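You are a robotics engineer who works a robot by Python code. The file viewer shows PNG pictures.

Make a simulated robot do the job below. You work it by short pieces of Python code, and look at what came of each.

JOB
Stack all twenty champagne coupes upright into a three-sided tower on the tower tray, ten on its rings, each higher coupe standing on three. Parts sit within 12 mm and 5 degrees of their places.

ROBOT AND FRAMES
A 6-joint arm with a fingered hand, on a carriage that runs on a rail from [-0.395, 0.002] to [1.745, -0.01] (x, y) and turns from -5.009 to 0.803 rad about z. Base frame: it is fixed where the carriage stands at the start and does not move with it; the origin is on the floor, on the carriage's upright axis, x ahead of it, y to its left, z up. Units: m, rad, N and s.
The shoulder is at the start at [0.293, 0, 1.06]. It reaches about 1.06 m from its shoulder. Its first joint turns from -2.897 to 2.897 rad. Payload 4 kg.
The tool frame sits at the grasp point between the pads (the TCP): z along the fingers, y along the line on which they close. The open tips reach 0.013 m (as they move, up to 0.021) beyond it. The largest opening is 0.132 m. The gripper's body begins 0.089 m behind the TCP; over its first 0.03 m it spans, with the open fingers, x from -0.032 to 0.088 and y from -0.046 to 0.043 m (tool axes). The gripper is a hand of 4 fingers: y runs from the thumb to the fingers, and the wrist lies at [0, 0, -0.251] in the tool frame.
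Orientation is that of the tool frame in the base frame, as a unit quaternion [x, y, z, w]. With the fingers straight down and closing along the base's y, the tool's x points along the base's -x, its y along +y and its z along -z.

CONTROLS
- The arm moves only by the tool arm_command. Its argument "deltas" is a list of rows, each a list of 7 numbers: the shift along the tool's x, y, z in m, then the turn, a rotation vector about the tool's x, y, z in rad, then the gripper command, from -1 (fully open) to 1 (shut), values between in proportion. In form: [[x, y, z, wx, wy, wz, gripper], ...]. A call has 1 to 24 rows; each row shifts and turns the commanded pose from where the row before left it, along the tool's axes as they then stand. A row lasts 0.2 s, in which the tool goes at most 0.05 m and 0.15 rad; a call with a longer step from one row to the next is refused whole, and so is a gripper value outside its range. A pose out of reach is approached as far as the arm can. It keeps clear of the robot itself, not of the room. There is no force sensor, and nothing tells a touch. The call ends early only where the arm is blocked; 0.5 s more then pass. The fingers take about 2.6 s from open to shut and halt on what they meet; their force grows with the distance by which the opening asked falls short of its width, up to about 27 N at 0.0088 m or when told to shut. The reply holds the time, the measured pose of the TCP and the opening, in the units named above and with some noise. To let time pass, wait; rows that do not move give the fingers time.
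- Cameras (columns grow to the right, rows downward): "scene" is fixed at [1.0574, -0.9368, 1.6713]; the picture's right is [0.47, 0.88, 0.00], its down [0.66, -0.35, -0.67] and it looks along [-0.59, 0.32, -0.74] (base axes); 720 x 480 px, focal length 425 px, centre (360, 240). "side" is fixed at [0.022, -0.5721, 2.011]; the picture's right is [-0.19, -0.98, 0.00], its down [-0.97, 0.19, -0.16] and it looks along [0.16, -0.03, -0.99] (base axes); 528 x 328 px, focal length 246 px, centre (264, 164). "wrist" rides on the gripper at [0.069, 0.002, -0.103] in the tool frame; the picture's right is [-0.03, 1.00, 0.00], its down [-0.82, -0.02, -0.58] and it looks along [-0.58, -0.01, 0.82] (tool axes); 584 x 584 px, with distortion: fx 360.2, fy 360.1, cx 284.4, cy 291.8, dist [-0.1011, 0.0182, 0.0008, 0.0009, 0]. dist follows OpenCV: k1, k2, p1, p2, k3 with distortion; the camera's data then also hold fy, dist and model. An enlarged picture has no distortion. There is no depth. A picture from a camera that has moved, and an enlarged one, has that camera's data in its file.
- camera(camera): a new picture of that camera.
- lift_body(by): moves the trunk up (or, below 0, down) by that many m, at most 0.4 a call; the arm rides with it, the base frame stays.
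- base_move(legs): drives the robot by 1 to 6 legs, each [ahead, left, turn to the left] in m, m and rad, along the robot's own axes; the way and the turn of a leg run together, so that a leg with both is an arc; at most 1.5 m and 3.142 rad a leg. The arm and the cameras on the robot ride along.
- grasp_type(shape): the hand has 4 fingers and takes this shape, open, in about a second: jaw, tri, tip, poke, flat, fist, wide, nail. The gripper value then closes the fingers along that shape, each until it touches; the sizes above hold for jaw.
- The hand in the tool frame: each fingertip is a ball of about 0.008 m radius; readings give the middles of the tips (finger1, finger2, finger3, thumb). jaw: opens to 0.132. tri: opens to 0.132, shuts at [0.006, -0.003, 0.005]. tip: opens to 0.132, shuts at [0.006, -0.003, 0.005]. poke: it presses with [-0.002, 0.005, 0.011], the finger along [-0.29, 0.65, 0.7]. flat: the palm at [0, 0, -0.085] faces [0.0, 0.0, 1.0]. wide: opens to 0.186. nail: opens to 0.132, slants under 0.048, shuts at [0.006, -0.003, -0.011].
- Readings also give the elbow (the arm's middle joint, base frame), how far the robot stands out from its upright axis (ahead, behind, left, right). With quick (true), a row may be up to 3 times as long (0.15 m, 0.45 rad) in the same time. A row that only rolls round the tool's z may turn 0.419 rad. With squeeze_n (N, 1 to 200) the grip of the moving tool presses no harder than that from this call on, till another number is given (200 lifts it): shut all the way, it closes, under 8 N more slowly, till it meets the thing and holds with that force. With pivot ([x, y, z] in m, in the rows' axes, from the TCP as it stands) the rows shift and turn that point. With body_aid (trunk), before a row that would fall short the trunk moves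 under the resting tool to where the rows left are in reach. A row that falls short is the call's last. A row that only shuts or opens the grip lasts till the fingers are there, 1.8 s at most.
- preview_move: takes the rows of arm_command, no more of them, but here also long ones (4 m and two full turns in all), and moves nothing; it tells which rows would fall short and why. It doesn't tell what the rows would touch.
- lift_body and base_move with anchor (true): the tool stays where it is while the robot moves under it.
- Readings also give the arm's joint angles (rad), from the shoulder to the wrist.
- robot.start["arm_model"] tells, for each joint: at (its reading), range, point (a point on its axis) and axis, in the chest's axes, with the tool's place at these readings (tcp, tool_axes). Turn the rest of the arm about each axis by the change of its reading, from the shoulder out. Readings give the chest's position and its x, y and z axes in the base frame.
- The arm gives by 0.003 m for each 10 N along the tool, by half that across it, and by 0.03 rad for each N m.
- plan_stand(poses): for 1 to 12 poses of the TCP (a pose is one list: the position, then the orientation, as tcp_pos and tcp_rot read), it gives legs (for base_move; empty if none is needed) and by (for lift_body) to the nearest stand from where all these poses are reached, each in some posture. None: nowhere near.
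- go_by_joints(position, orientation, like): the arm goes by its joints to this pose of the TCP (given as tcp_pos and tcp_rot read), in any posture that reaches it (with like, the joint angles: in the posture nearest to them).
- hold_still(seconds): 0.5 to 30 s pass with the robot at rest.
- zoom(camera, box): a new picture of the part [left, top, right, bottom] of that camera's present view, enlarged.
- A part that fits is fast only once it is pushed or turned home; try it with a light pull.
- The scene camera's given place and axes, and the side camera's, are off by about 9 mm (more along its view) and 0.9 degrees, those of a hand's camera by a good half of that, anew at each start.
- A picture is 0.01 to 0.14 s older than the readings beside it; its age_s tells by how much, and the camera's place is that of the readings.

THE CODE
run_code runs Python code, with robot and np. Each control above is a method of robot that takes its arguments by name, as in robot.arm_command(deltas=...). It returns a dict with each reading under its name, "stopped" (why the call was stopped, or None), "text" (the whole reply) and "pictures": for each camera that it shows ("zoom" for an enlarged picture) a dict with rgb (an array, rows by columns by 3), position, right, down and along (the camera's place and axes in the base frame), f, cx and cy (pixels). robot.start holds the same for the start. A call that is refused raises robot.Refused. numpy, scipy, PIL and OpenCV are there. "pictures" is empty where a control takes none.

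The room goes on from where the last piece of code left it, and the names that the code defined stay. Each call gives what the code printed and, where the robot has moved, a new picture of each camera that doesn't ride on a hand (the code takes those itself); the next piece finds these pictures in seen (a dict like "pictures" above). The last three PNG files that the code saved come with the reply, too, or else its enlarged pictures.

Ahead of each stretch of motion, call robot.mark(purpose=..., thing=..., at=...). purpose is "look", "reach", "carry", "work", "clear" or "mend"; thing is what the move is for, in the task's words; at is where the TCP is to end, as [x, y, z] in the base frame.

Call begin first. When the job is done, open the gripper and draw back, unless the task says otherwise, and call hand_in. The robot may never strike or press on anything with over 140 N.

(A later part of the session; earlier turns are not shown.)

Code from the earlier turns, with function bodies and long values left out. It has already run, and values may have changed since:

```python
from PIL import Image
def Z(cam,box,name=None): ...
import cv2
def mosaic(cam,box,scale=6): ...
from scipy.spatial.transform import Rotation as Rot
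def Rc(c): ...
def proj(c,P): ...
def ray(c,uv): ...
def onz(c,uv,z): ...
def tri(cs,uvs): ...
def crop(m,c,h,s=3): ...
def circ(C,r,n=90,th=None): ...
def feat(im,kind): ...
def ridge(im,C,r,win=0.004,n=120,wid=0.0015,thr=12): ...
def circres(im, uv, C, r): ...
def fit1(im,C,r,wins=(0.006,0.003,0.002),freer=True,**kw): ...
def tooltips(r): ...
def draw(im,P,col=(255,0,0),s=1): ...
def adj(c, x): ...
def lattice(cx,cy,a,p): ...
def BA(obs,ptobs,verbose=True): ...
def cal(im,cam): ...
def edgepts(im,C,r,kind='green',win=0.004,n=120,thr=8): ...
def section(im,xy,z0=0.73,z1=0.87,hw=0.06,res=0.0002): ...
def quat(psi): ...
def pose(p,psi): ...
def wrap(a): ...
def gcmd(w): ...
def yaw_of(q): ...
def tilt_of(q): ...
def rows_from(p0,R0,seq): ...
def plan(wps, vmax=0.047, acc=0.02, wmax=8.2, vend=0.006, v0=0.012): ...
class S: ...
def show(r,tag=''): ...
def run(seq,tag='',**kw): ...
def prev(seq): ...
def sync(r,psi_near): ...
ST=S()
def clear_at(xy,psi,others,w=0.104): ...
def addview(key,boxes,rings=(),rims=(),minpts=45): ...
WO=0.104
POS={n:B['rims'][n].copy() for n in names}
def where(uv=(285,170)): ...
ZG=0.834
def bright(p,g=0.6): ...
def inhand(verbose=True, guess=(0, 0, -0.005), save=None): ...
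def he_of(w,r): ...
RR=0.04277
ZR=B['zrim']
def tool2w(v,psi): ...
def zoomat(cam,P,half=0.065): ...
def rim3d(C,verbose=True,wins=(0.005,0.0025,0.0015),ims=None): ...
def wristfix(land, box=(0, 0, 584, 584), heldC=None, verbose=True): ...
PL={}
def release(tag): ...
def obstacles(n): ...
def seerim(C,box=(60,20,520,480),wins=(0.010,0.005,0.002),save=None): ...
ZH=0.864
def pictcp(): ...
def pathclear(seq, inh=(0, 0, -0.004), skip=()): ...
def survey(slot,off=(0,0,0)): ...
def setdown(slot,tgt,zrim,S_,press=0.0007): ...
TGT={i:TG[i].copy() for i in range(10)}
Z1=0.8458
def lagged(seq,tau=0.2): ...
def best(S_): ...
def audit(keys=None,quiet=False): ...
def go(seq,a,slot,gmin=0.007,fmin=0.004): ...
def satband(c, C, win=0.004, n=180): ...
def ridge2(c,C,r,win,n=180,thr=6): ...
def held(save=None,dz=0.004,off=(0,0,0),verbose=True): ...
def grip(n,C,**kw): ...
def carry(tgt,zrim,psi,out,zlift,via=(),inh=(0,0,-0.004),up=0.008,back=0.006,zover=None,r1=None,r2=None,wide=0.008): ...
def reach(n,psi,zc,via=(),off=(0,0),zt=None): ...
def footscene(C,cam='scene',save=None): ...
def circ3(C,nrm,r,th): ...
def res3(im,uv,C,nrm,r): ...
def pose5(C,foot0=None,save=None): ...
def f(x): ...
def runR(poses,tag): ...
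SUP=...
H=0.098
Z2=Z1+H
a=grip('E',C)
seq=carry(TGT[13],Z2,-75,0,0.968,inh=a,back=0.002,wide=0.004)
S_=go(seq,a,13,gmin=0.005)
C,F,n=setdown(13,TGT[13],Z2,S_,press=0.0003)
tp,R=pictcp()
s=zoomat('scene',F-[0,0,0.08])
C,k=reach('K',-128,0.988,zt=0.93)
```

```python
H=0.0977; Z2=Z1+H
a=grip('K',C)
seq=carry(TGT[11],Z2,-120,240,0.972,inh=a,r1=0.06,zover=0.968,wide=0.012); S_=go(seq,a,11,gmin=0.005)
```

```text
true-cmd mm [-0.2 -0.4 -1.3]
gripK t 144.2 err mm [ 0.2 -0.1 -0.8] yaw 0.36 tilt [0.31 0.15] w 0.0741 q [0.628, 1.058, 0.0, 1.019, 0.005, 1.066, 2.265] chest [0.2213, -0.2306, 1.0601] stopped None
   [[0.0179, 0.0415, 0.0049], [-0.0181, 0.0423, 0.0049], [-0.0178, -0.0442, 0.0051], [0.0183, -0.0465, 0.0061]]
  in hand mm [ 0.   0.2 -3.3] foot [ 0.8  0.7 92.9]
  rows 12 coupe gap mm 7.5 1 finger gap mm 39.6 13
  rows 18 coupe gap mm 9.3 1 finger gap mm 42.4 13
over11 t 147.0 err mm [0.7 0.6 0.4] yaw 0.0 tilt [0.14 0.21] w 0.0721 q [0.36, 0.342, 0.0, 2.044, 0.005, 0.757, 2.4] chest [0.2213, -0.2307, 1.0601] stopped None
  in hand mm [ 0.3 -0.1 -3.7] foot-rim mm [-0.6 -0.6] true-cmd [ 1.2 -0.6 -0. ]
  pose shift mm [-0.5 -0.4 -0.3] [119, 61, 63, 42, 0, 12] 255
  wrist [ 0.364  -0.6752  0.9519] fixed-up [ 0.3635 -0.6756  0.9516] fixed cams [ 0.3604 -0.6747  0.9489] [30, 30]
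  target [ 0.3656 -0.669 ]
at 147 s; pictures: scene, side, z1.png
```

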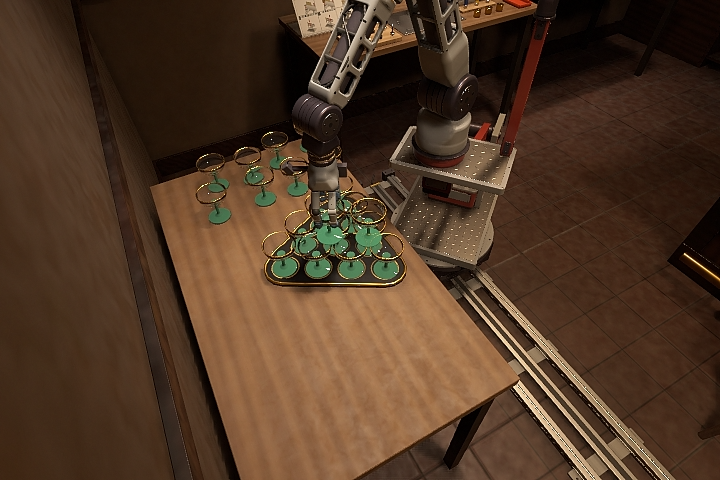

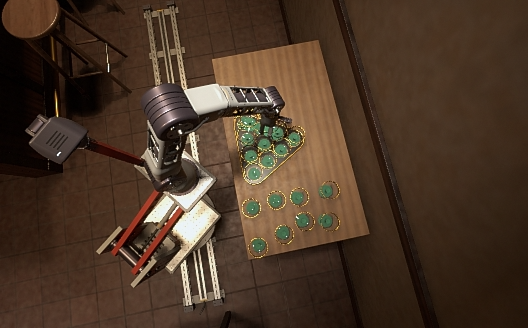

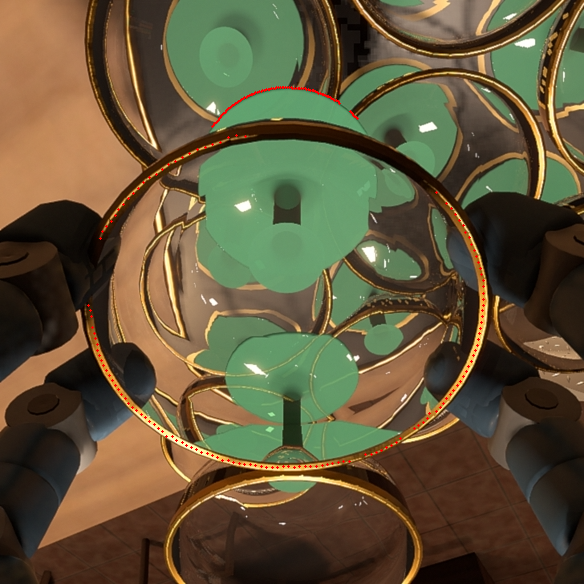

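```python
def audit(keys=None,quiet=False):
    out=[]
    for k in (keys or list(PL)):
        ims=[zoomat(c,PL[k]) for c in('scene','side')]
        F,n=rim3d(PL[k],ims=ims)
        if min(n)<=45 and max(n)>45:
            o=fit1(ims[int(np.argmax(n))],PL[k],RR,wins=(0.004,0.002),freer=False)
            if o: F=o[0]
        ok=max(n)>60 and np.linalg.norm(F-PL[k])<0.006; d=np.linalg.norm(F-PL[k])
        if d>0.0005 or not ok or k not in DONE: out.append('%d: moved %s tgt %s z %.4f %s%s'%(k,np.round((F-PL[k])*1e3,1),np.round((F[:2]-TGT[k])*1e3,1),F[2],n,'' if ok else ' UNSURE'))
        if ok and k not in DONE:
            PL[k]=F
            if max(n)>95: DONE.add(k)
    print('  '+'\n  '.join(out+['others still']))
DONE=set(PL)
setdown(11,TGT[11],Z2,S_,press=0.0004); release('rel11')
C,k=reach('M',-55,0.988,zt=0.92); audit()
```

```text
move mm [ 2.1  6.6 -8.5]
set11 t 148.0 err mm [1.6 0.3 0.1] yaw 0.16 tilt [0.24 0.27] w 0.0721 q [0.351, 0.346, 0.0, 2.068, 0.007, 0.731, 2.405] chest [0.2213, -0.2306, 1.0601] stopped None
  seated: wrist [-1.2  0.1 -0.4] fixed [0.3 0.5 2.2] [32, 25] foot-rim [-0.5 -0.6]
rel11 t 149.7 err mm [1.6 0.2 0.1] yaw 0.0 tilt [0.3  0.17] w 0.1005 q [0.351, 0.346, 0.0, 2.068, 0.007, 0.731, 2.405] chest [0.2213, -0.2306, 1.0601] stopped None
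clearance mm 46
  rows 13 coupe gap mm 1000.0 None finger gap mm 6.9 11
  rows 19 coupe gap mm 1000.0 None finger gap mm 6.7 11
overM t 152.8 err mm [ 0.4  0.3 -2.1] yaw 0.33 tilt [0.41 0.3 ] w 0.1005 q [0.96, 0.918, 0.0, 1.229, 0.005, 1.002, 0.661] chest [0.2213, -0.2306, 1.0602] stopped None
  seen [ 0.0211 -0.9019  0.838 ] 141 off mm [-0.3 -2.9  0.2]
  11: moved [-0.6  0.1  0.1] tgt [-0.6  0.1] z 0.9436 [116, 120]
  others still
at 153 s; pictures: scene, side, z1.png
```

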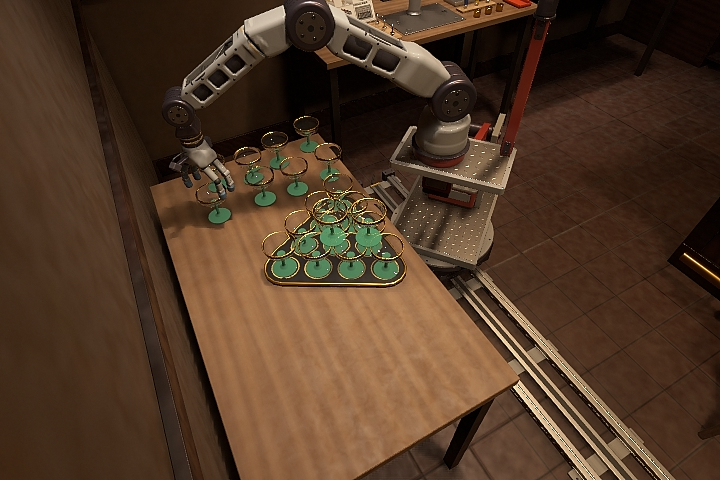

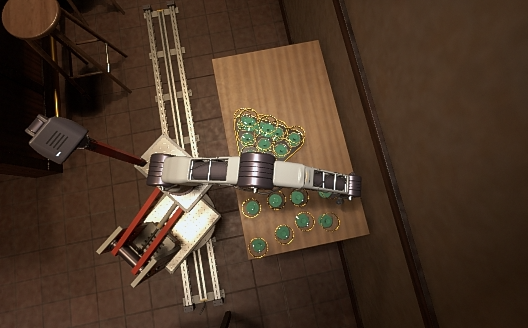

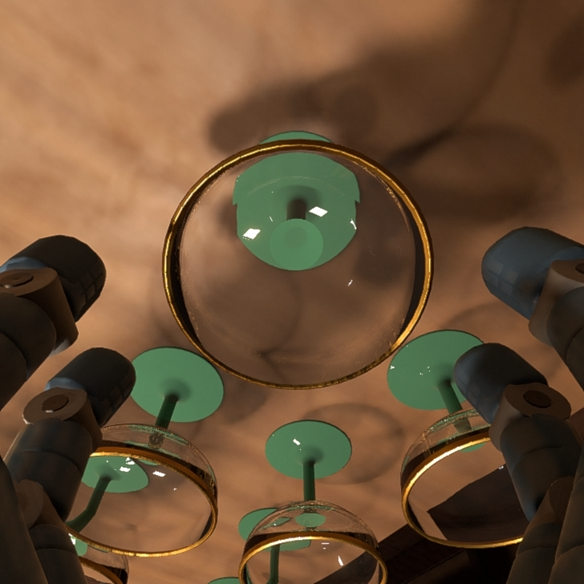

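```python
ST.R=Rot.from_rotvec([0.0037,-0.0026,0])*ST.R; print(tilt_of(ST.R.as_quat())); ST.p=ST.p+[0,0,-0.0015]
a=grip('M',C)
seq=carry(TGT[14],Z2,-30,150,0.94,inh=a,r1=0.05,via=[([0.10,-0.80,0.975],-48,0.05),([0.24,-0.59,0.972],-32,0.05)],zover=0.968,wide=0.012); S_=go(seq,a,14,gmin=0.005)
```

```text
[0.149 0.212]
  true-cmd mm [0.2 0.6 0.3]
gripM t 155.1 err mm [1.4 1.4 0.2] yaw 0.13 tilt [ 0.1  -0.05] w 0.0729 q [0.958, 0.96, 0.0, 1.23, 0.003, 0.948, 0.665] chest [0.2213, -0.2306, 1.0601] stopped None
   [[0.0187, 0.0414, 0.0056], [-0.0181, 0.0406, 0.0047], [-0.0182, -0.0449, 0.0048], [0.0189, -0.0458, 0.005]]
  in hand mm [ 0.2 -0.7 -4.3] foot [-0.5  0.1 91.9]
  rows 15 coupe gap mm 7.5 4 finger gap mm 13.0 11
  rows 22 coupe gap mm 9.4 4 finger gap mm 15.3 11
over14 t 158.5 err mm [ 1.4  0.  -0.9] yaw -0.27 tilt [0.06 0.22] w 0.0726 q [0.408, 0.164, 0.0, 2.323, 0.0, 0.658, 0.787] chest [0.2213, -0.2306, 1.0601] stopped None
  in hand mm [ 0.9 -0.5 -4.7] foot-rim mm [-0.8 -0. ] true-cmd [ 0.9 -0.6 -2.1]
  pose shift mm [0.8 2.3 1.1] [43, 40, 47, 26, 0, 20, 58] 163
  wrist [ 0.316  -0.5869  0.9497] fixed-up [ 0.3169 -0.5846  0.9509] fixed cams [ 0.3185 -0.5853  0.9523] [38, 39]
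  target [ 0.3198 -0.5888]
at 159 s; pictures: scene, side, z1.png
```

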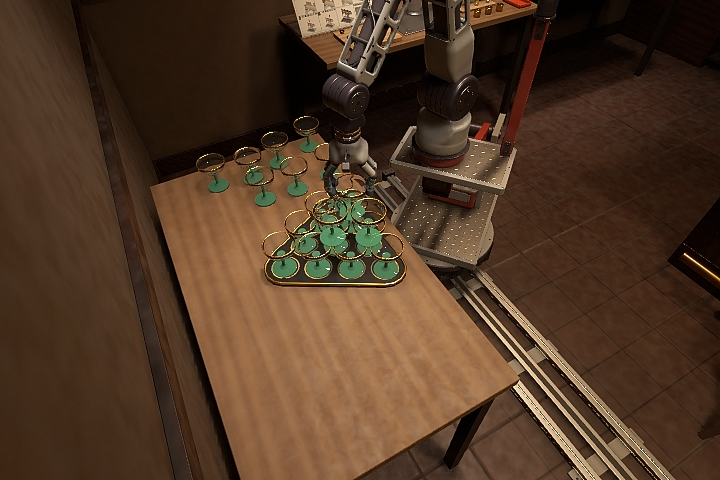

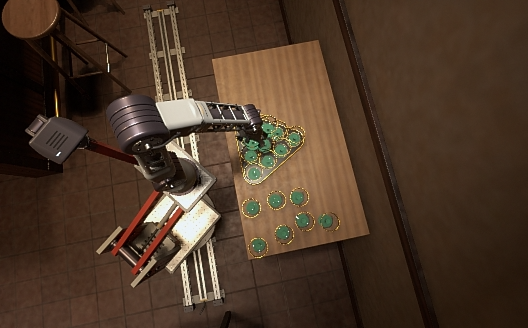

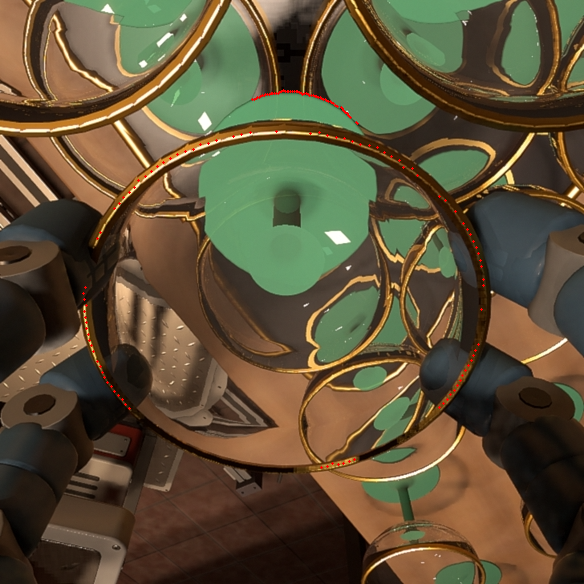

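```python
def best(S_):
    C,Cw,F,n,tl=S_; wf=(1.0 if max(n)>55 and min(n)>25 else 0.4) if np.linalg.norm(F-Cw)<0.0025 else 0
    return (Cw+wf*F)/(1+wf)
setdown(14,TGT[14],Z2,S_,press=0.0005); release('rel14')
C,k=reach('O',-105,0.988,zt=0.93); audit()
```

```text
move mm [ 2.4 -4.  -8.3]
set14 t 159.4 err mm [ 0.9 -0.4 -0.5] yaw -0.27 tilt [0.17 0.19] w 0.0725 q [0.408, 0.187, 0.0, 2.32, 0.003, 0.639, 0.785] chest [0.2213, -0.2305, 1.0602] stopped None
  seated: wrist [-2.9 -1.8 -0.1] fixed [-4.7 -3.8 -1.6] [42, 20] foot-rim [-0.4 -0.1]
rel14 t 161.0 err mm [ 1.2 -0.6 -0.8] yaw -0.27 tilt [0.17 0.19] w 0.1026 q [0.407, 0.187, 0.0, 2.32, 0.003, 0.637, 0.785] chest [0.2213, -0.2306, 1.0601] stopped None
clearance mm 43
  rows 13 coupe gap mm 1000.0 None finger gap mm 4.8 14
  rows 19 coupe gap mm 1000.0 None finger gap mm 4.2 14
overO t 164.1 err mm [-0.2  0.2 -0.3] yaw -0.11 tilt [0.02 0.16] w 0.1026 q [1.105, 0.471, 0.0, 2.142, -0.005, 0.532, 1.401] chest [0.2213, -0.2306, 1.0602] stopped None
  seen [ 0.0258 -0.64    0.837 ] 172 off mm [-2.2 -0.7 -0.8]
  14: moved [-1.2  0.8  0.2] tgt [-1.2  0.8] z 0.9437 [119, 119]
  others still
at 164 s; pictures: scene, side, z1.png
```

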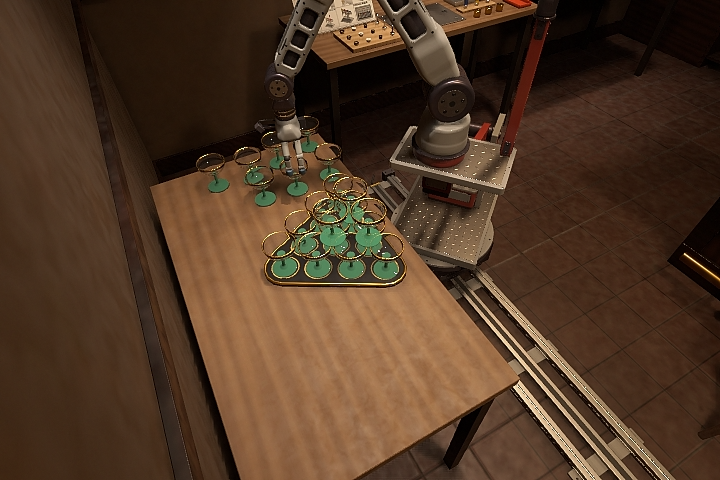

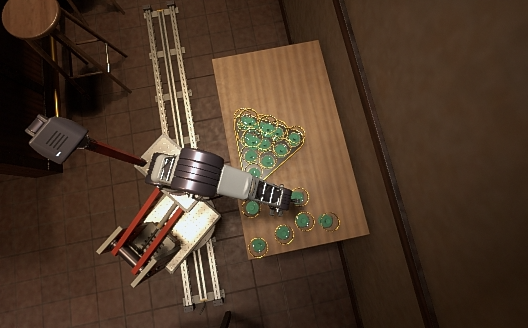

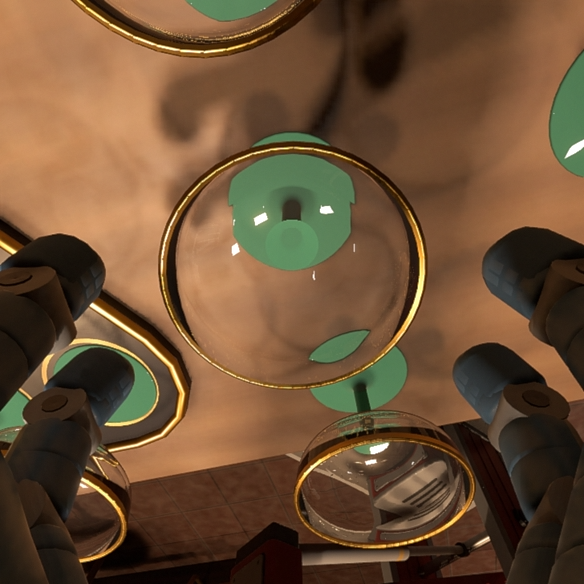

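```python
a=grip('O',C)
seq=carry(TGT[12],Z2,-150,210,0.972,inh=a,r1=0.045,zover=0.968,wide=0.014); S_=go(seq,a,12,gmin=0.005)
```

```text
true-cmd mm [-0.3  0.4 -0.8]
gripO t 166.3 err mm [ 0.3  0.9 -0.7] yaw -0.11 tilt [-0.05  0.25] w 0.0731 q [1.108, 0.536, 0.0, 2.145, -0.007, 0.463, 1.4] chest [0.2213, -0.2306, 1.0601] stopped None
   [[0.0185, 0.0426, 0.0053], [-0.018, 0.0405, 0.0066], [-0.0182, -0.0449, 0.0041], [0.0189, -0.0456, 0.0058]]
  in hand mm [ 0.5 -0.6 -4. ] foot [ 1.  -0.4 92.2]
  rows 11 coupe gap mm 7.5 6 finger gap mm 12.7 11
  rows 17 coupe gap mm 8.9 6 finger gap mm 14.5 11
over12 t 169.0 err mm [ 1.3  1.  -0.2] yaw -0.09 tilt [-0.11 -0.03] w 0.073 q [0.559, 0.298, 0.0, 2.117, -0.003, 0.724, 2.73] chest [0.2213, -0.2306, 1.0601] stopped None
  in hand mm [ 0.8 -0.5 -3.9] foot-rim mm [-0.8 -0.4] true-cmd [-0.1 -1.1 -0.9]
  pose shift mm [0.7 0.2 0.2] [120, 98, 95, 5, 65, 0, 66, 11] 358
  wrist [ 0.2669 -0.6723  0.9505] fixed-up [ 0.2676 -0.6721  0.9507] fixed cams [ 0.2678 -0.6722  0.9515] [44, 28]
  target [ 0.2725 -0.6681]
at 169 s; pictures: scene, side, z1.png
```

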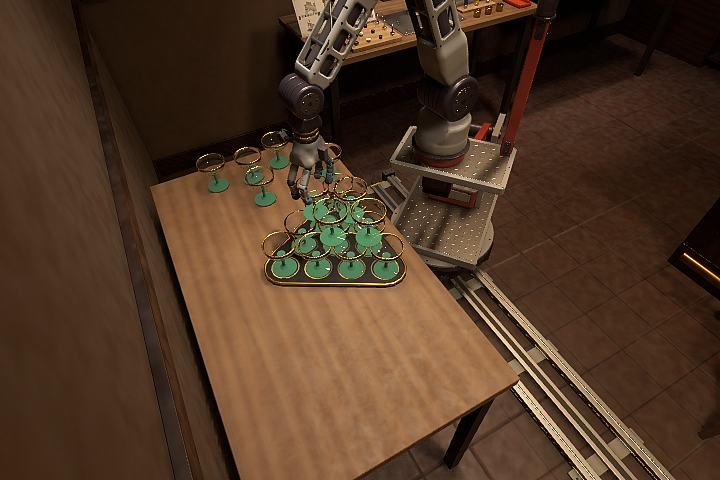

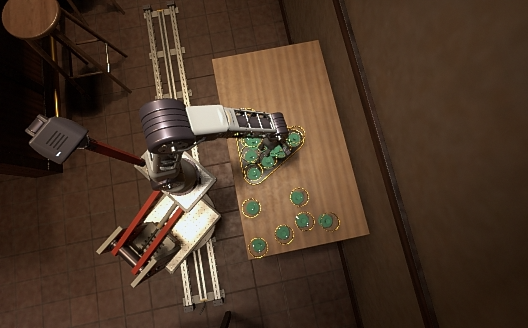

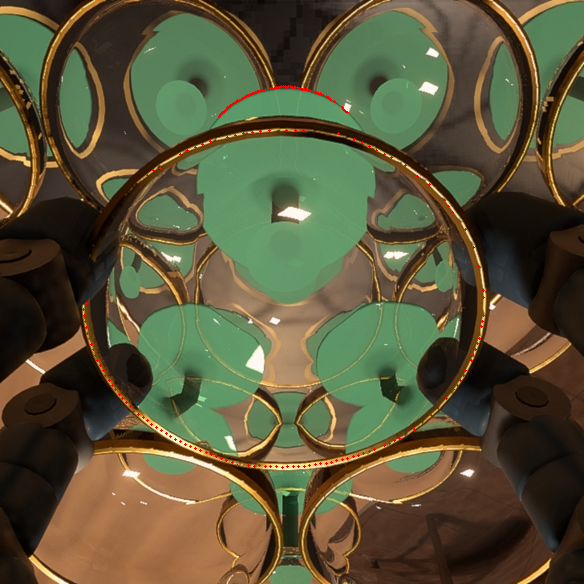

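```python
import inspect
def reach(n,psi,zc,via=(),off=(0,0),zt=None):
    xy=POS[n]-tool2w([off[0],off[1],0],psi)[:2]; print('clearance mm',int(1e3*clear_at(xy,psi,obstacles(n))))
    robot.mark(purpose='reach',thing='champagne coupe',at=[*map(float,xy),ZG])
    p=ST.p; wps=[(p,ST.psi,WO,0,1),([p[0],p[1],zc],ST.psi,WO,max(zc-p[2]-0.033,0.005),0.025)]
    for v in via: wps.append((v[0],v[1],WO,v[2],1))
    zt=zt or max(ZH+0.02,min(wps[-1][0][2],0.90))
    wps+=[([*xy,zt],psi,WO,zt-ZH-0.002,1),([*xy,ZH],psi,WO,0,0.03)]
    seq=plan(wps,vend=0.01)
    g,f=pathclear(seq,None); g2,f2=pathclear(lagged(seq),None); assert min(f,f2)>0.0035
    t=prev(seq); assert t.startswith('every row'),t
    r=run(seq,'over'+n)
    C,k=seerim([*POS[n],ZR],save='z1.png'); print('  seen',C,k,'off mm',np.round((C-[*POS[n],ZR])*1e3,1)); return C,k
setdown(12,TGT[12],Z2,S_,press=0.0005); release('rel12')
print([(p,int(1e3*clear_at(POS['N'],p,obstacles('N')))) for p in range(-180,0,15)])
C,k=reach('N',-150,0.992,zt=0.93); audit()
```

```text
move mm [ 4.9  4.  -7.9]
set12 t 169.8 err mm [-1.4  0.8 -0.2] yaw -0.09 tilt [-0.11 -0.03] w 0.073 q [0.55, 0.305, 0.0, 2.135, -0.002, 0.702, 2.738] chest [0.2213, -0.2306, 1.0601] stopped None
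  seated: wrist [-0.6  0.4 -0.4] fixed [-0.8 -0.1  0.6] [47, 25] foot-rim [-0.6 -0.4]
rel12 t 171.5 err mm [-1.3  0.9 -0.1] yaw -0.09 tilt [-0.11 -0.03] w 0.1035 q [0.55, 0.305, 0.0, 2.135, -0.002, 0.702, 2.738] chest [0.2213, -0.2306, 1.0601] stopped None
[(-180, 59), (-165, 42), (-150, 26), (-135, 11), (-120, 1), (-105, -2), (-90, 3), (-75, -2), (-60, 1), (-45, 12), (-30, 27), (-15, 43)]
clearance mm 26
  rows 10 coupe gap mm 1000.0 None finger gap mm 6.6 12
  rows 16 coupe gap mm 1000.0 None finger gap mm 6.4 12
overN t 173.9 err mm [ 0.4  1.7 -1. ] yaw -0.09 tilt [0. 0.] w 0.1036 q [1.037, 0.634, 0.0, 1.808, -0.002, 0.698, 2.25] chest [0.2213, -0.2306, 1.0602] stopped None
  seen [ 0.0194 -0.7491  0.8366] 158 off mm [-0.2 -0.7 -1.2]
  9: moved [-0.  -0.7  0. ] tgt [-0.5 -0.4] z 0.8460 [77, 24]
  12: moved [-1.6 -0.   0.2] tgt [-1.6 -0. ] z 0.9437 [117, 120]
  others still
at 174 s; pictures: scene, side, z1.png
```

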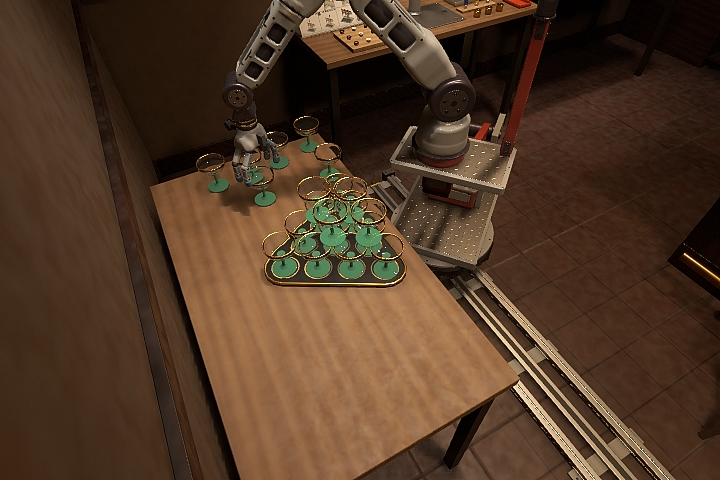

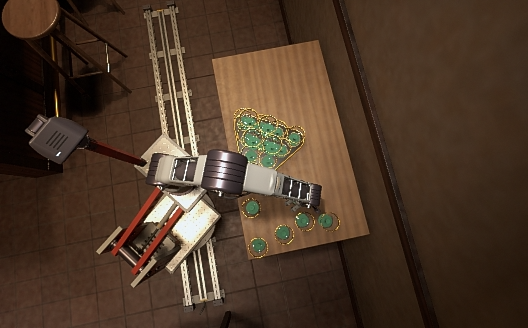

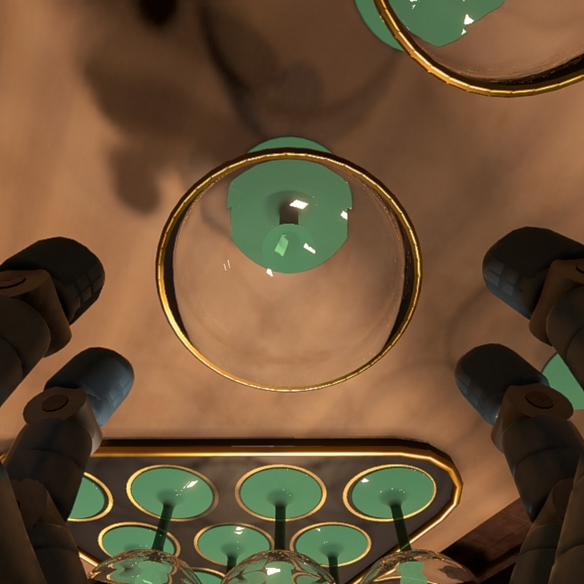

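```python
a=grip('N',C)
seq=carry(TGT[10],Z2,-90,270,0.972,inh=a,r1=0.05,via=[([0.25,-0.79,0.972],-100,0.05)],zover=0.968,wide=0.012); S_=go(seq,a,10,gmin=0.005)
```

```text
true-cmd mm [ 0.1 -1.2 -0.6]
gripN t 175.9 err mm [2.6 0.3 1.5] yaw -0.09 tilt [-0.14  0.08] w 0.0733 q [1.037, 0.684, 0.0, 1.82, -0.002, 0.639, 2.251] chest [0.2213, -0.2306, 1.0601] stopped None
   [[0.0175, 0.0416, 0.0049], [-0.0176, 0.04, 0.0049], [-0.0182, -0.0449, 0.0052], [0.018, -0.0475, 0.0047]]
  in hand mm [ 0.8 -0.8 -3.4] foot [ 0.9 -1.1 92.8]
  rows 13 coupe gap mm 7.5 6 finger gap mm 12.0 11
  rows 19 coupe gap mm 9.9 6 finger gap mm 14.5 11
over10 t 179.0 err mm [ 1.  -0.1 -0.4] yaw 0.0 tilt [-0.24 -0.08] w 0.0727 q [0.48, 0.463, 0.0, 1.841, -0.009, 0.836, 1.766] chest [0.2213, -0.2306, 1.0601] stopped None
  in hand mm [ 1.2 -1.4 -3.6] foot-rim mm [-0.6 -0.4] true-cmd [-0.6  0.2  0.2]
  pose shift mm [ 1.2  0.5 -0.3] [66, 84, 107, 76, 76, 9, 15, 0] 389
  wrist [ 0.3187 -0.7544  0.952 ] fixed-up [ 0.3199 -0.7539  0.9517] fixed cams [ 0.3217 -0.7518  0.9538] [36, 17]
  target [ 0.3187 -0.7481]
at 179 s; pictures: scene, side, z1.png
```

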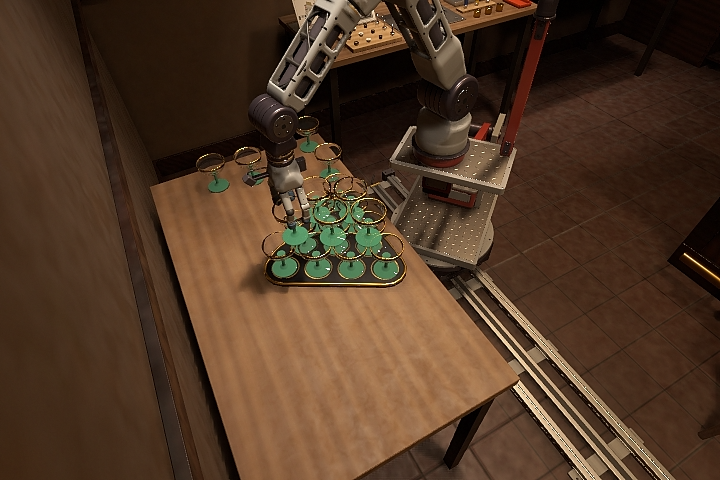

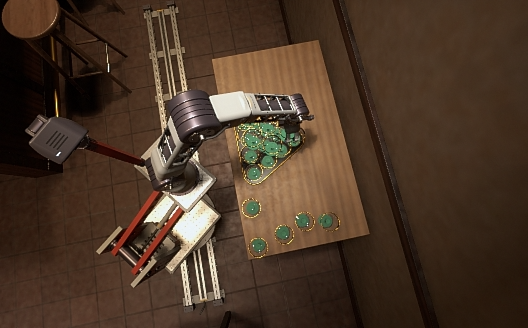

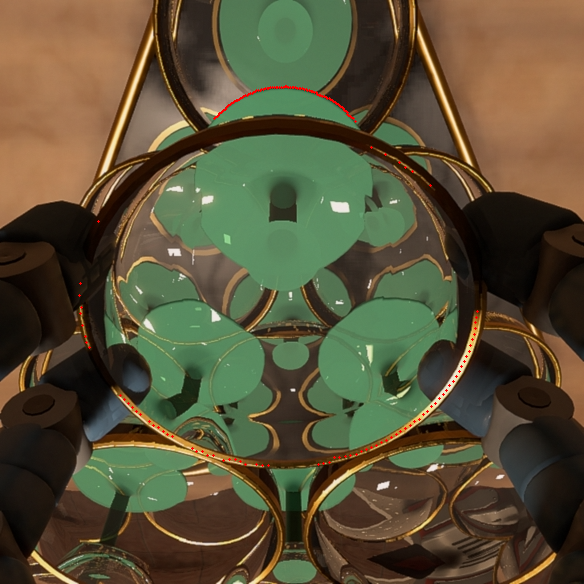

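```python
setdown(10,TGT[10],Z2,S_,press=0.0005); release('rel10')
print([(p,int(1e3*clear_at(POS['Q'],p,obstacles('Q')))) for p in range(-180,0,15)])
C,k=reach('Q',-78,0.992,zt=0.92); audit()
```

```text
move mm [-1.2  5.8 -8.7]
set10 t 179.9 err mm [ 0.3 -0.6  0.7] yaw -0.16 tilt [-0.32 -0.16] w 0.0727 q [0.482, 0.464, 0.0, 1.868, -0.007, 0.81, 1.765] chest [0.2213, -0.2306, 1.0601] stopped None
  seated: wrist [-1.5 -1.3  0.3] fixed [-2.5 -2.7 -1.5] [41, 19] foot-rim [-0.5  0.3]
rel10 t 181.5 err mm [ 0.3 -0.6  0.7] yaw -0.16 tilt [-0.24 -0.08] w 0.1033 q [0.482, 0.464, 0.0, 1.868, -0.007, 0.81, 1.765] chest [0.2213, -0.2306, 1.0601] stopped None
[(-180, 0), (-165, 2), (-150, 12), (-135, 26), (-120, 42), (-105, 59), (-90, 47), (-75, 31), (-60, 16), (-45, 4), (-30, 0), (-15, 4)]
clearance mm 34
  rows 14 coupe gap mm 1000.0 None finger gap mm 6.2 10
  rows 21 coupe gap mm 1000.0 None finger gap mm 6.1 10
overQ t 184.7 err mm [ 0.8 -0.6 -0.8] yaw -0.07 tilt [ 0.02 -0.16] w 0.1035 q [1.164, 0.965, 0.0, 1.129, 0.002, 1.045, 0.866] chest [0.2213, -0.2306, 1.0602] stopped None
  seen [-0.1224 -0.8625  0.8378] 173 off mm [-1.4 -1.3 -0. ]
  8: moved [-0.1 -0.1  0.5] tgt [-0.1 -0.3] z 0.8464 [49, 90]
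  10: moved [-0.1 -0.2  0.2] tgt [-0.1 -0.2] z 0.9437 [119, 120]
  others still
at 185 s; pictures: scene, side, z1.png
```

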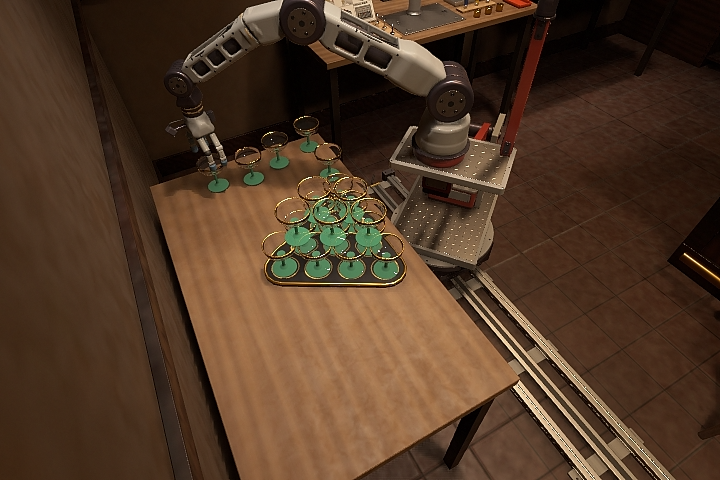

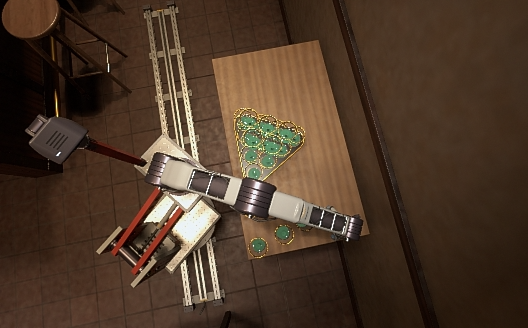

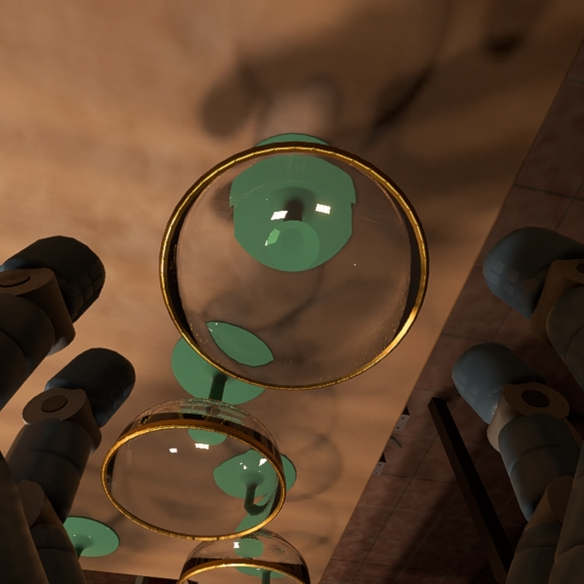

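```python
TGT[15]+=[-0.0008,0.0003]
print([round(1e3*(np.linalg.norm(TGT[15]-PL[k][:2])-0.088),1) for k in (12,14)])
a=grip('Q',C)
seq=carry(TGT[15],Z2,-30,150,0.972,inh=a,r1=0.045,via=[([0.16,-0.60,0.972],-33,0.05)],zover=0.968,wide=0.012); S_=go(seq,a,15,gmin=0.005)
```

```text
[np.float64(4.1), np.float64(4.5)]
  true-cmd mm [-0.2  0.7 -0.7]
gripQ t 187.1 err mm [ 1.3 -0.4 -0.3] yaw -0.07 tilt [ 0.11 -0.23] w 0.0731 q [1.164, 1.007, 0.0, 1.126, 0.002, 1.005, 0.866] chest [0.2213, -0.2306, 1.0601] stopped None
   [[0.0179, 0.0421, 0.0047], [-0.0183, 0.0407, 0.0054], [-0.0174, -0.0443, 0.0053], [0.0184, -0.0458, 0.0068]]
  in hand mm [ 0.5 -0.3 -3.9] foot [ 0.1  0.8 92.3]
  rows 15 coupe gap mm 7.5 9 finger gap mm 13.1 12
  rows 22 coupe gap mm 9.4 9 finger gap mm 15.4 12
over15 t 190.6 err mm [ 2.2 -0.  -0.4] yaw 0.09 tilt [ 0.08 -0.14] w 0.0728 q [0.665, 0.133, 0.0, 2.363, -0.002, 0.646, 0.525] chest [0.2213, -0.2306, 1.0601] stopped None
  in hand mm [ 1.1 -0.1 -3.9] foot-rim mm [-0.9 -0.5] true-cmd [ 0.8 -0.7  0.2]
  pose shift mm [0.9 2.8 0.4] [0, 0, 44, 43, 0, 20, 47, 54, 0] 139
  wrist [ 0.2222 -0.5859  0.9517] fixed-up [ 0.2231 -0.5831  0.9521] fixed cams [ 0.2233 -0.583   0.9519] [65, 34]
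  target [ 0.2261 -0.5877]
at 191 s; pictures: scene, side, z1.png
```

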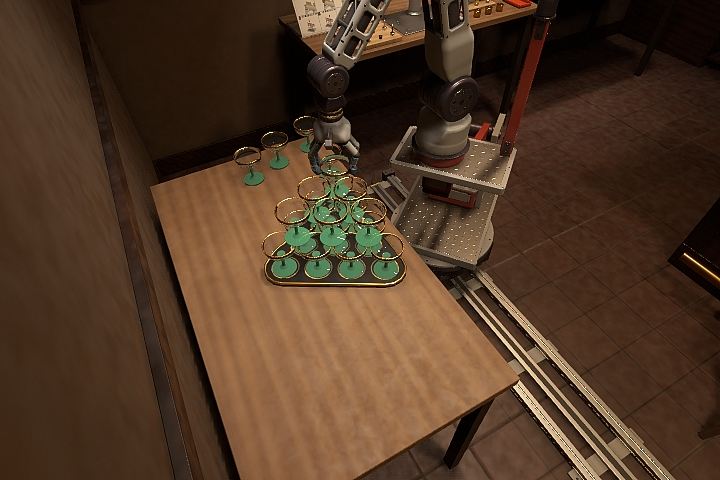

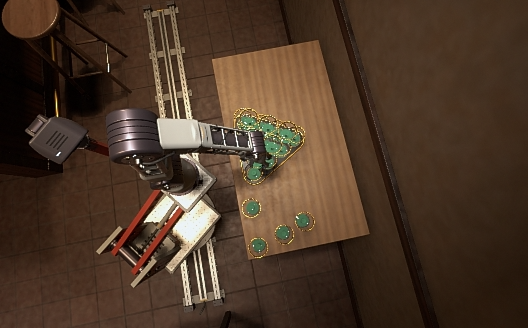

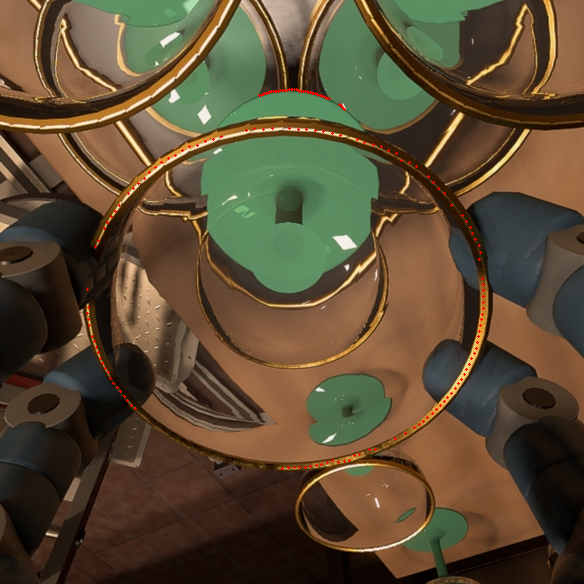

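```python
setdown(15,TGT[15],Z2,S_,press=0.0005); release('rel15')
print([(p,int(1e3*clear_at(POS['R'],p,obstacles('R')))) for p in range(-180,0,15)])
C,k=reach('R',-70,0.992,zt=0.925); audit()
for s_ in (16,17,18): TGT[s_]=np.mean([PL[k][:2] for k in SUP[s_]],0)
for i in (16,17,18): print(i,TGT[i],[ (j,round(1e3*(np.linalg.norm(TGT[i]-TGT[j])-0.088),1)) for j in (16,17,18) if j!=i])
```

```text
move mm [ 2.9 -4.6 -9. ]
set15 t 191.4 err mm [ 2.1 -0.2  0.9] yaw 0.09 tilt [ 0.08 -0.14] w 0.0727 q [0.658, 0.159, 0.0, 2.358, 0.0, 0.625, 0.532] chest [0.2213, -0.2306, 1.0602] stopped None
  seated: wrist [-0.5 -3.2  0.3] fixed [-0.1 -0.4  0.5] [62, 31] foot-rim [-0.8 -0.5]
rel15 t 193.1 err mm [ 1.6 -0.2  0.4] yaw 0.09 tilt [ 0.08 -0.14] w 0.1044 q [0.658, 0.161, 0.0, 2.358, 0.0, 0.621, 0.532] chest [0.2213, -0.2306, 1.0601] stopped None
[(-180, -3), (-165, 0), (-150, -2), (-135, -2), (-120, 7), (-105, 21), (-90, 37), (-75, 53), (-60, 46), (-45, 30), (-30, 15), (-15, 2)]
clearance mm 57
  rows 12 coupe gap mm 1000.0 None finger gap mm 5.0 15
  rows 18 coupe gap mm 1000.0 None finger gap mm 4.9 15
overR t 195.9 err mm [ 1.1 -0.5 -0.2] yaw -0.05 tilt [ 0.03 -0.16] w 0.1045 q [1.215, 0.723, 0.0, 1.628, 0.0, 0.791, 0.674] chest [0.2213, -0.2306, 1.0602] stopped None
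  seen [-0.0972 -0.7508  0.8384] 166 off mm [-2.2 -3.3  0.6]
  15: moved [-0.9 -0.6  0.2] tgt [-0.9 -0.6] z 0.9437 [118, 117]
  others still
16 [ 0.3182 -0.6951] [(17, np.float64(4.7)), (18, np.float64(4.8))]
17 [ 0.3654 -0.6154] [(16, np.float64(4.7)), (18, np.float64(5.8))]
18 [ 0.2716 -0.6148] [(16, np.float64(4.8)), (17, np.float64(5.8))]
at 196 s; pictures: scene, side, z1.png
```

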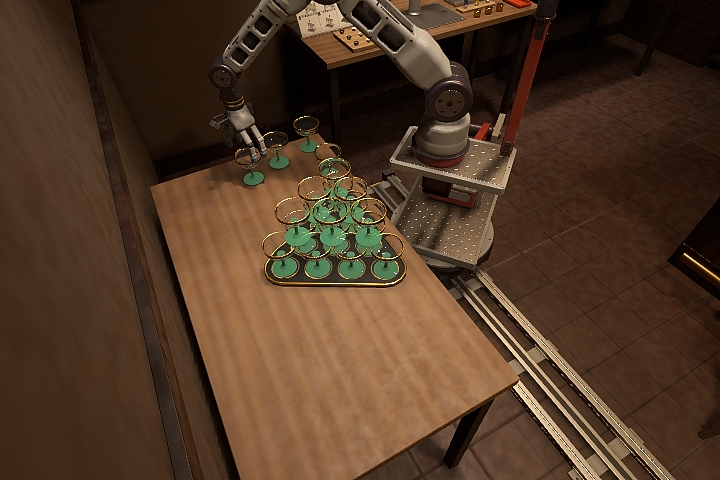

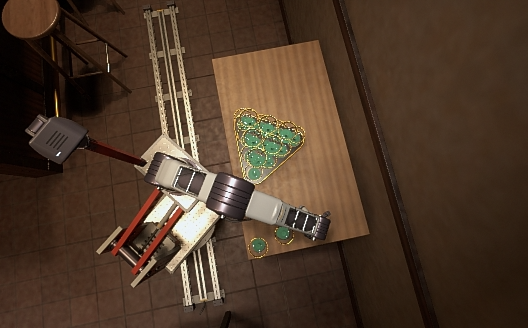

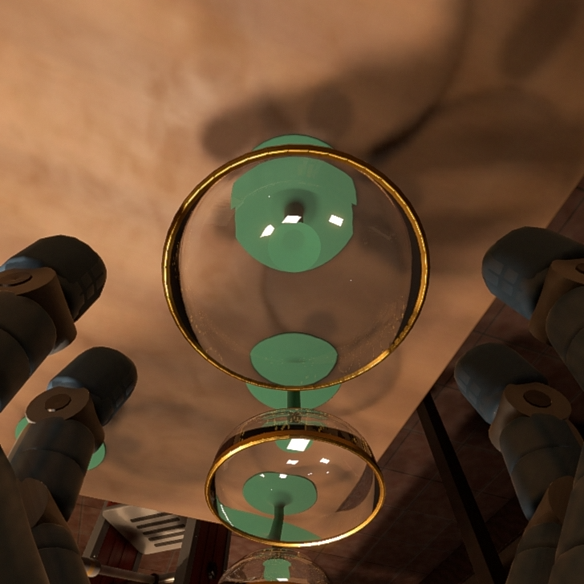

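```python
Z2=0.9437; H=0.0978; Z3=Z2+H
a=grip('R',C)
seq=carry(TGT[17],Z3,-75,190,0.95,inh=a,r1=0.05,via=[([0.08,-0.70,1.078],-72,0.08)],zover=1.068,back=0.002,wide=0.006); S_=go(seq,a,17,gmin=0.005)
```

```text
true-cmd mm [-0.6 -1.6  0.5]
gripR t 197.9 err mm [ 0.8  0.  -0.8] yaw 0.11 tilt [-0.04 -0.25] w 0.0737 q [1.215, 0.771, 0.0, 1.63, 0.0, 0.738, 0.674] chest [0.2213, -0.2306, 1.0601] stopped None
   [[0.0176, 0.0423, 0.0049], [-0.0176, 0.0414, 0.0051], [-0.0185, -0.0447, 0.0055], [0.0178, -0.047, 0.0058]]
  in hand mm [ 0.3 -0.2 -3.9] foot [ 0.   0.6 92.3]
  rows 16 coupe gap mm 7.8 14 finger gap mm 52.0 S
  rows 23 coupe gap mm 10.5 14 finger gap mm 52.0 S
over17 t 201.7 err mm [2.2 1.4 1.2] yaw -0.05 tilt [ 0.02 -0.16] w 0.0723 q [0.311, 0.089, 0.0, 2.087, -0.003, 0.962, 1.67] chest [0.2213, -0.2306, 1.0601] stopped None
  in hand mm [ 0.7 -0.  -4.1] foot-rim mm [-0.5 -0.1] true-cmd [-0.2 -0.5  0.6]
  pose shift mm [ 1.8  1.4 -0.2] [39, 63, 0, 91] 188
  wrist [ 0.3632 -0.6167  1.0503] fixed-up [ 0.365  -0.6153  1.0501] fixed cams [ 0.3621 -0.6146  1.045 ] [53, 30]
  target [ 0.3654 -0.6154]
at 202 s; pictures: scene, side, z1.png
```

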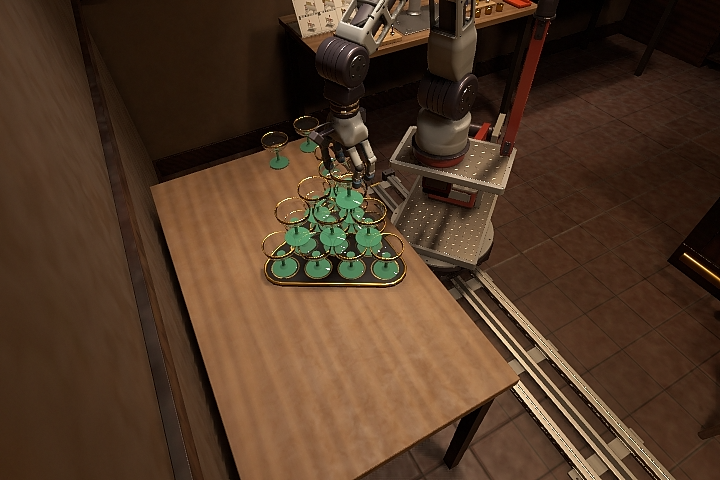

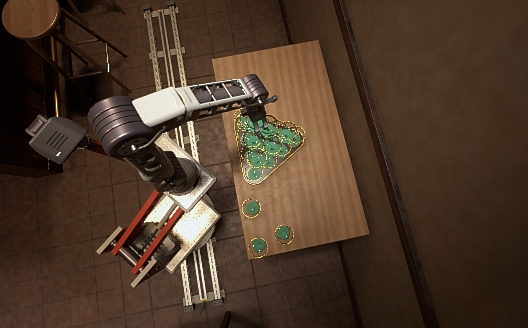

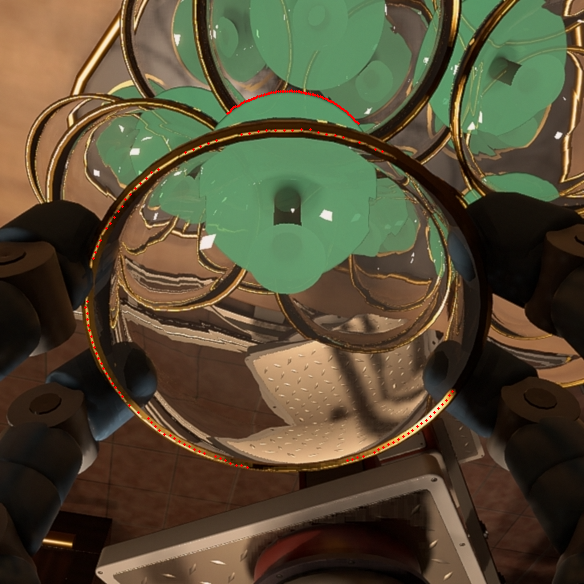

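```python
setdown(17,TGT[17],Z3,S_,press=0.0004); release('rel17')
print([(p,int(1e3*clear_at(POS['S'],p,obstacles('S')))) for p in range(-180,0,15)])
C,k=reach('S',-85,1.09,zt=0.93); audit()
```

```text
move mm [ 0.4 -0.1 -9. ]
set17 t 202.7 err mm [ 1.3 -0.2  1.3] yaw -0.05 tilt [ 0.02 -0.16] w 0.0723 q [0.309, 0.101, 0.0, 2.1, -0.002, 0.937, 1.67] chest [0.2213, -0.2305, 1.0602] stopped None
  seated: wrist [-0.1 -0.8  0.5] fixed [ 0.7 -1.1 -2.1] [50, 8] foot-rim [-0.2 -0.1]
rel17 t 204.3 err mm [ 1.4 -0.2  1. ] yaw -0.05 tilt [ 0.02 -0.16] w 0.1039 q [0.309, 0.101, 0.0, 2.1, -0.003, 0.937, 1.67] chest [0.2213, -0.2306, 1.0601] stopped None
[(-180, 16), (-165, 20), (-150, 16), (-135, 19), (-120, 30), (-105, 44), (-90, 60), (-75, 74), (-60, 57), (-45, 41), (-30, 28), (-15, 18)]
clearance mm 65
  rows 16 coupe gap mm 1000.0 None finger gap mm 1.2 17
  rows 23 coupe gap mm 1000.0 None finger gap mm -0.1 17
Traceback (most recent call last):
  File "code73", line 4, in <module>
    C,k=reach('S',-85,1.09,zt=0.93); audit()
        ~~~~~^^^^^^^^^^^^^^^^^^^^^^
  File "code67", line 11, in reach
    g,f=pathclear(seq,None); g2,f2=pathclear(lagged(seq),None); assert min(f,f2)>0.0035
                                                                       ^^^^^^^^^^^^^^^^
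AssertionError
at 204 s; pictures: scene, side, 894_zoom.png, 896_zoom.png, 897_zoom.png
```

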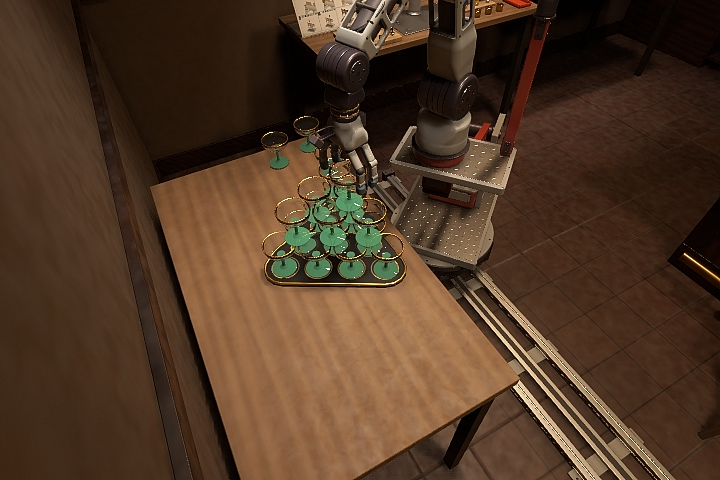

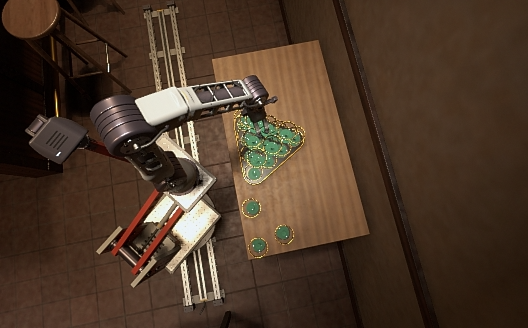

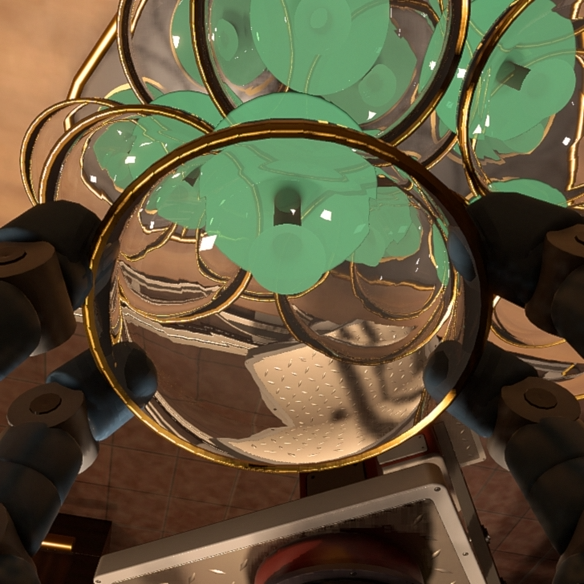

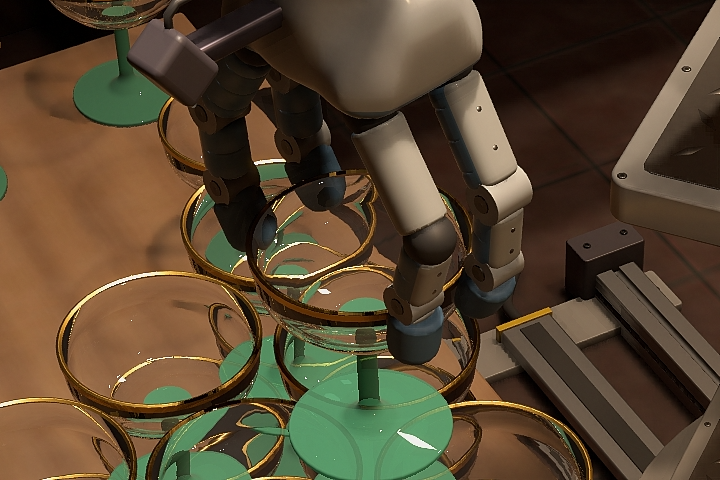

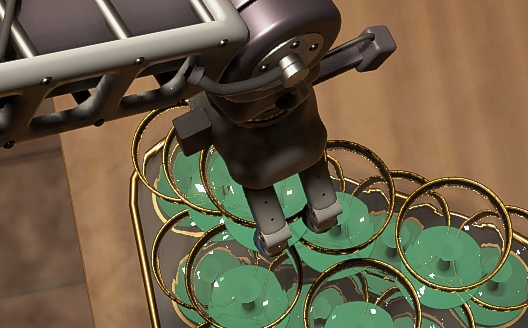

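```python
C,k=reach('S',-85,1.088,via=[([0.20,-0.625,1.088],-78,0.06)],zt=0.93); audit()
```

```text
clearance mm 65
  rows 16 coupe gap mm 1000.0 None finger gap mm 6.3 17
  rows 23 coupe gap mm 1000.0 None finger gap mm 6.2 17
overS t 208.0 err mm [1.  1.5 0.1] yaw -0.06 tilt [-0.17  0.15] w 0.1037 q [1.377, 0.609, 0.0, 1.859, -0.005, 0.675, 0.777] chest [0.2213, -0.2306, 1.0602] stopped None
  seen [-0.1345 -0.6426  0.8366] 175 off mm [-2.  -1.9 -1.2]
  17: moved [-0.1 -0.1  0. ] tgt [-0.1 -0.1] z 1.0415 [119, 118]
  others still
at 208 s; pictures: scene, side, z1.png
```

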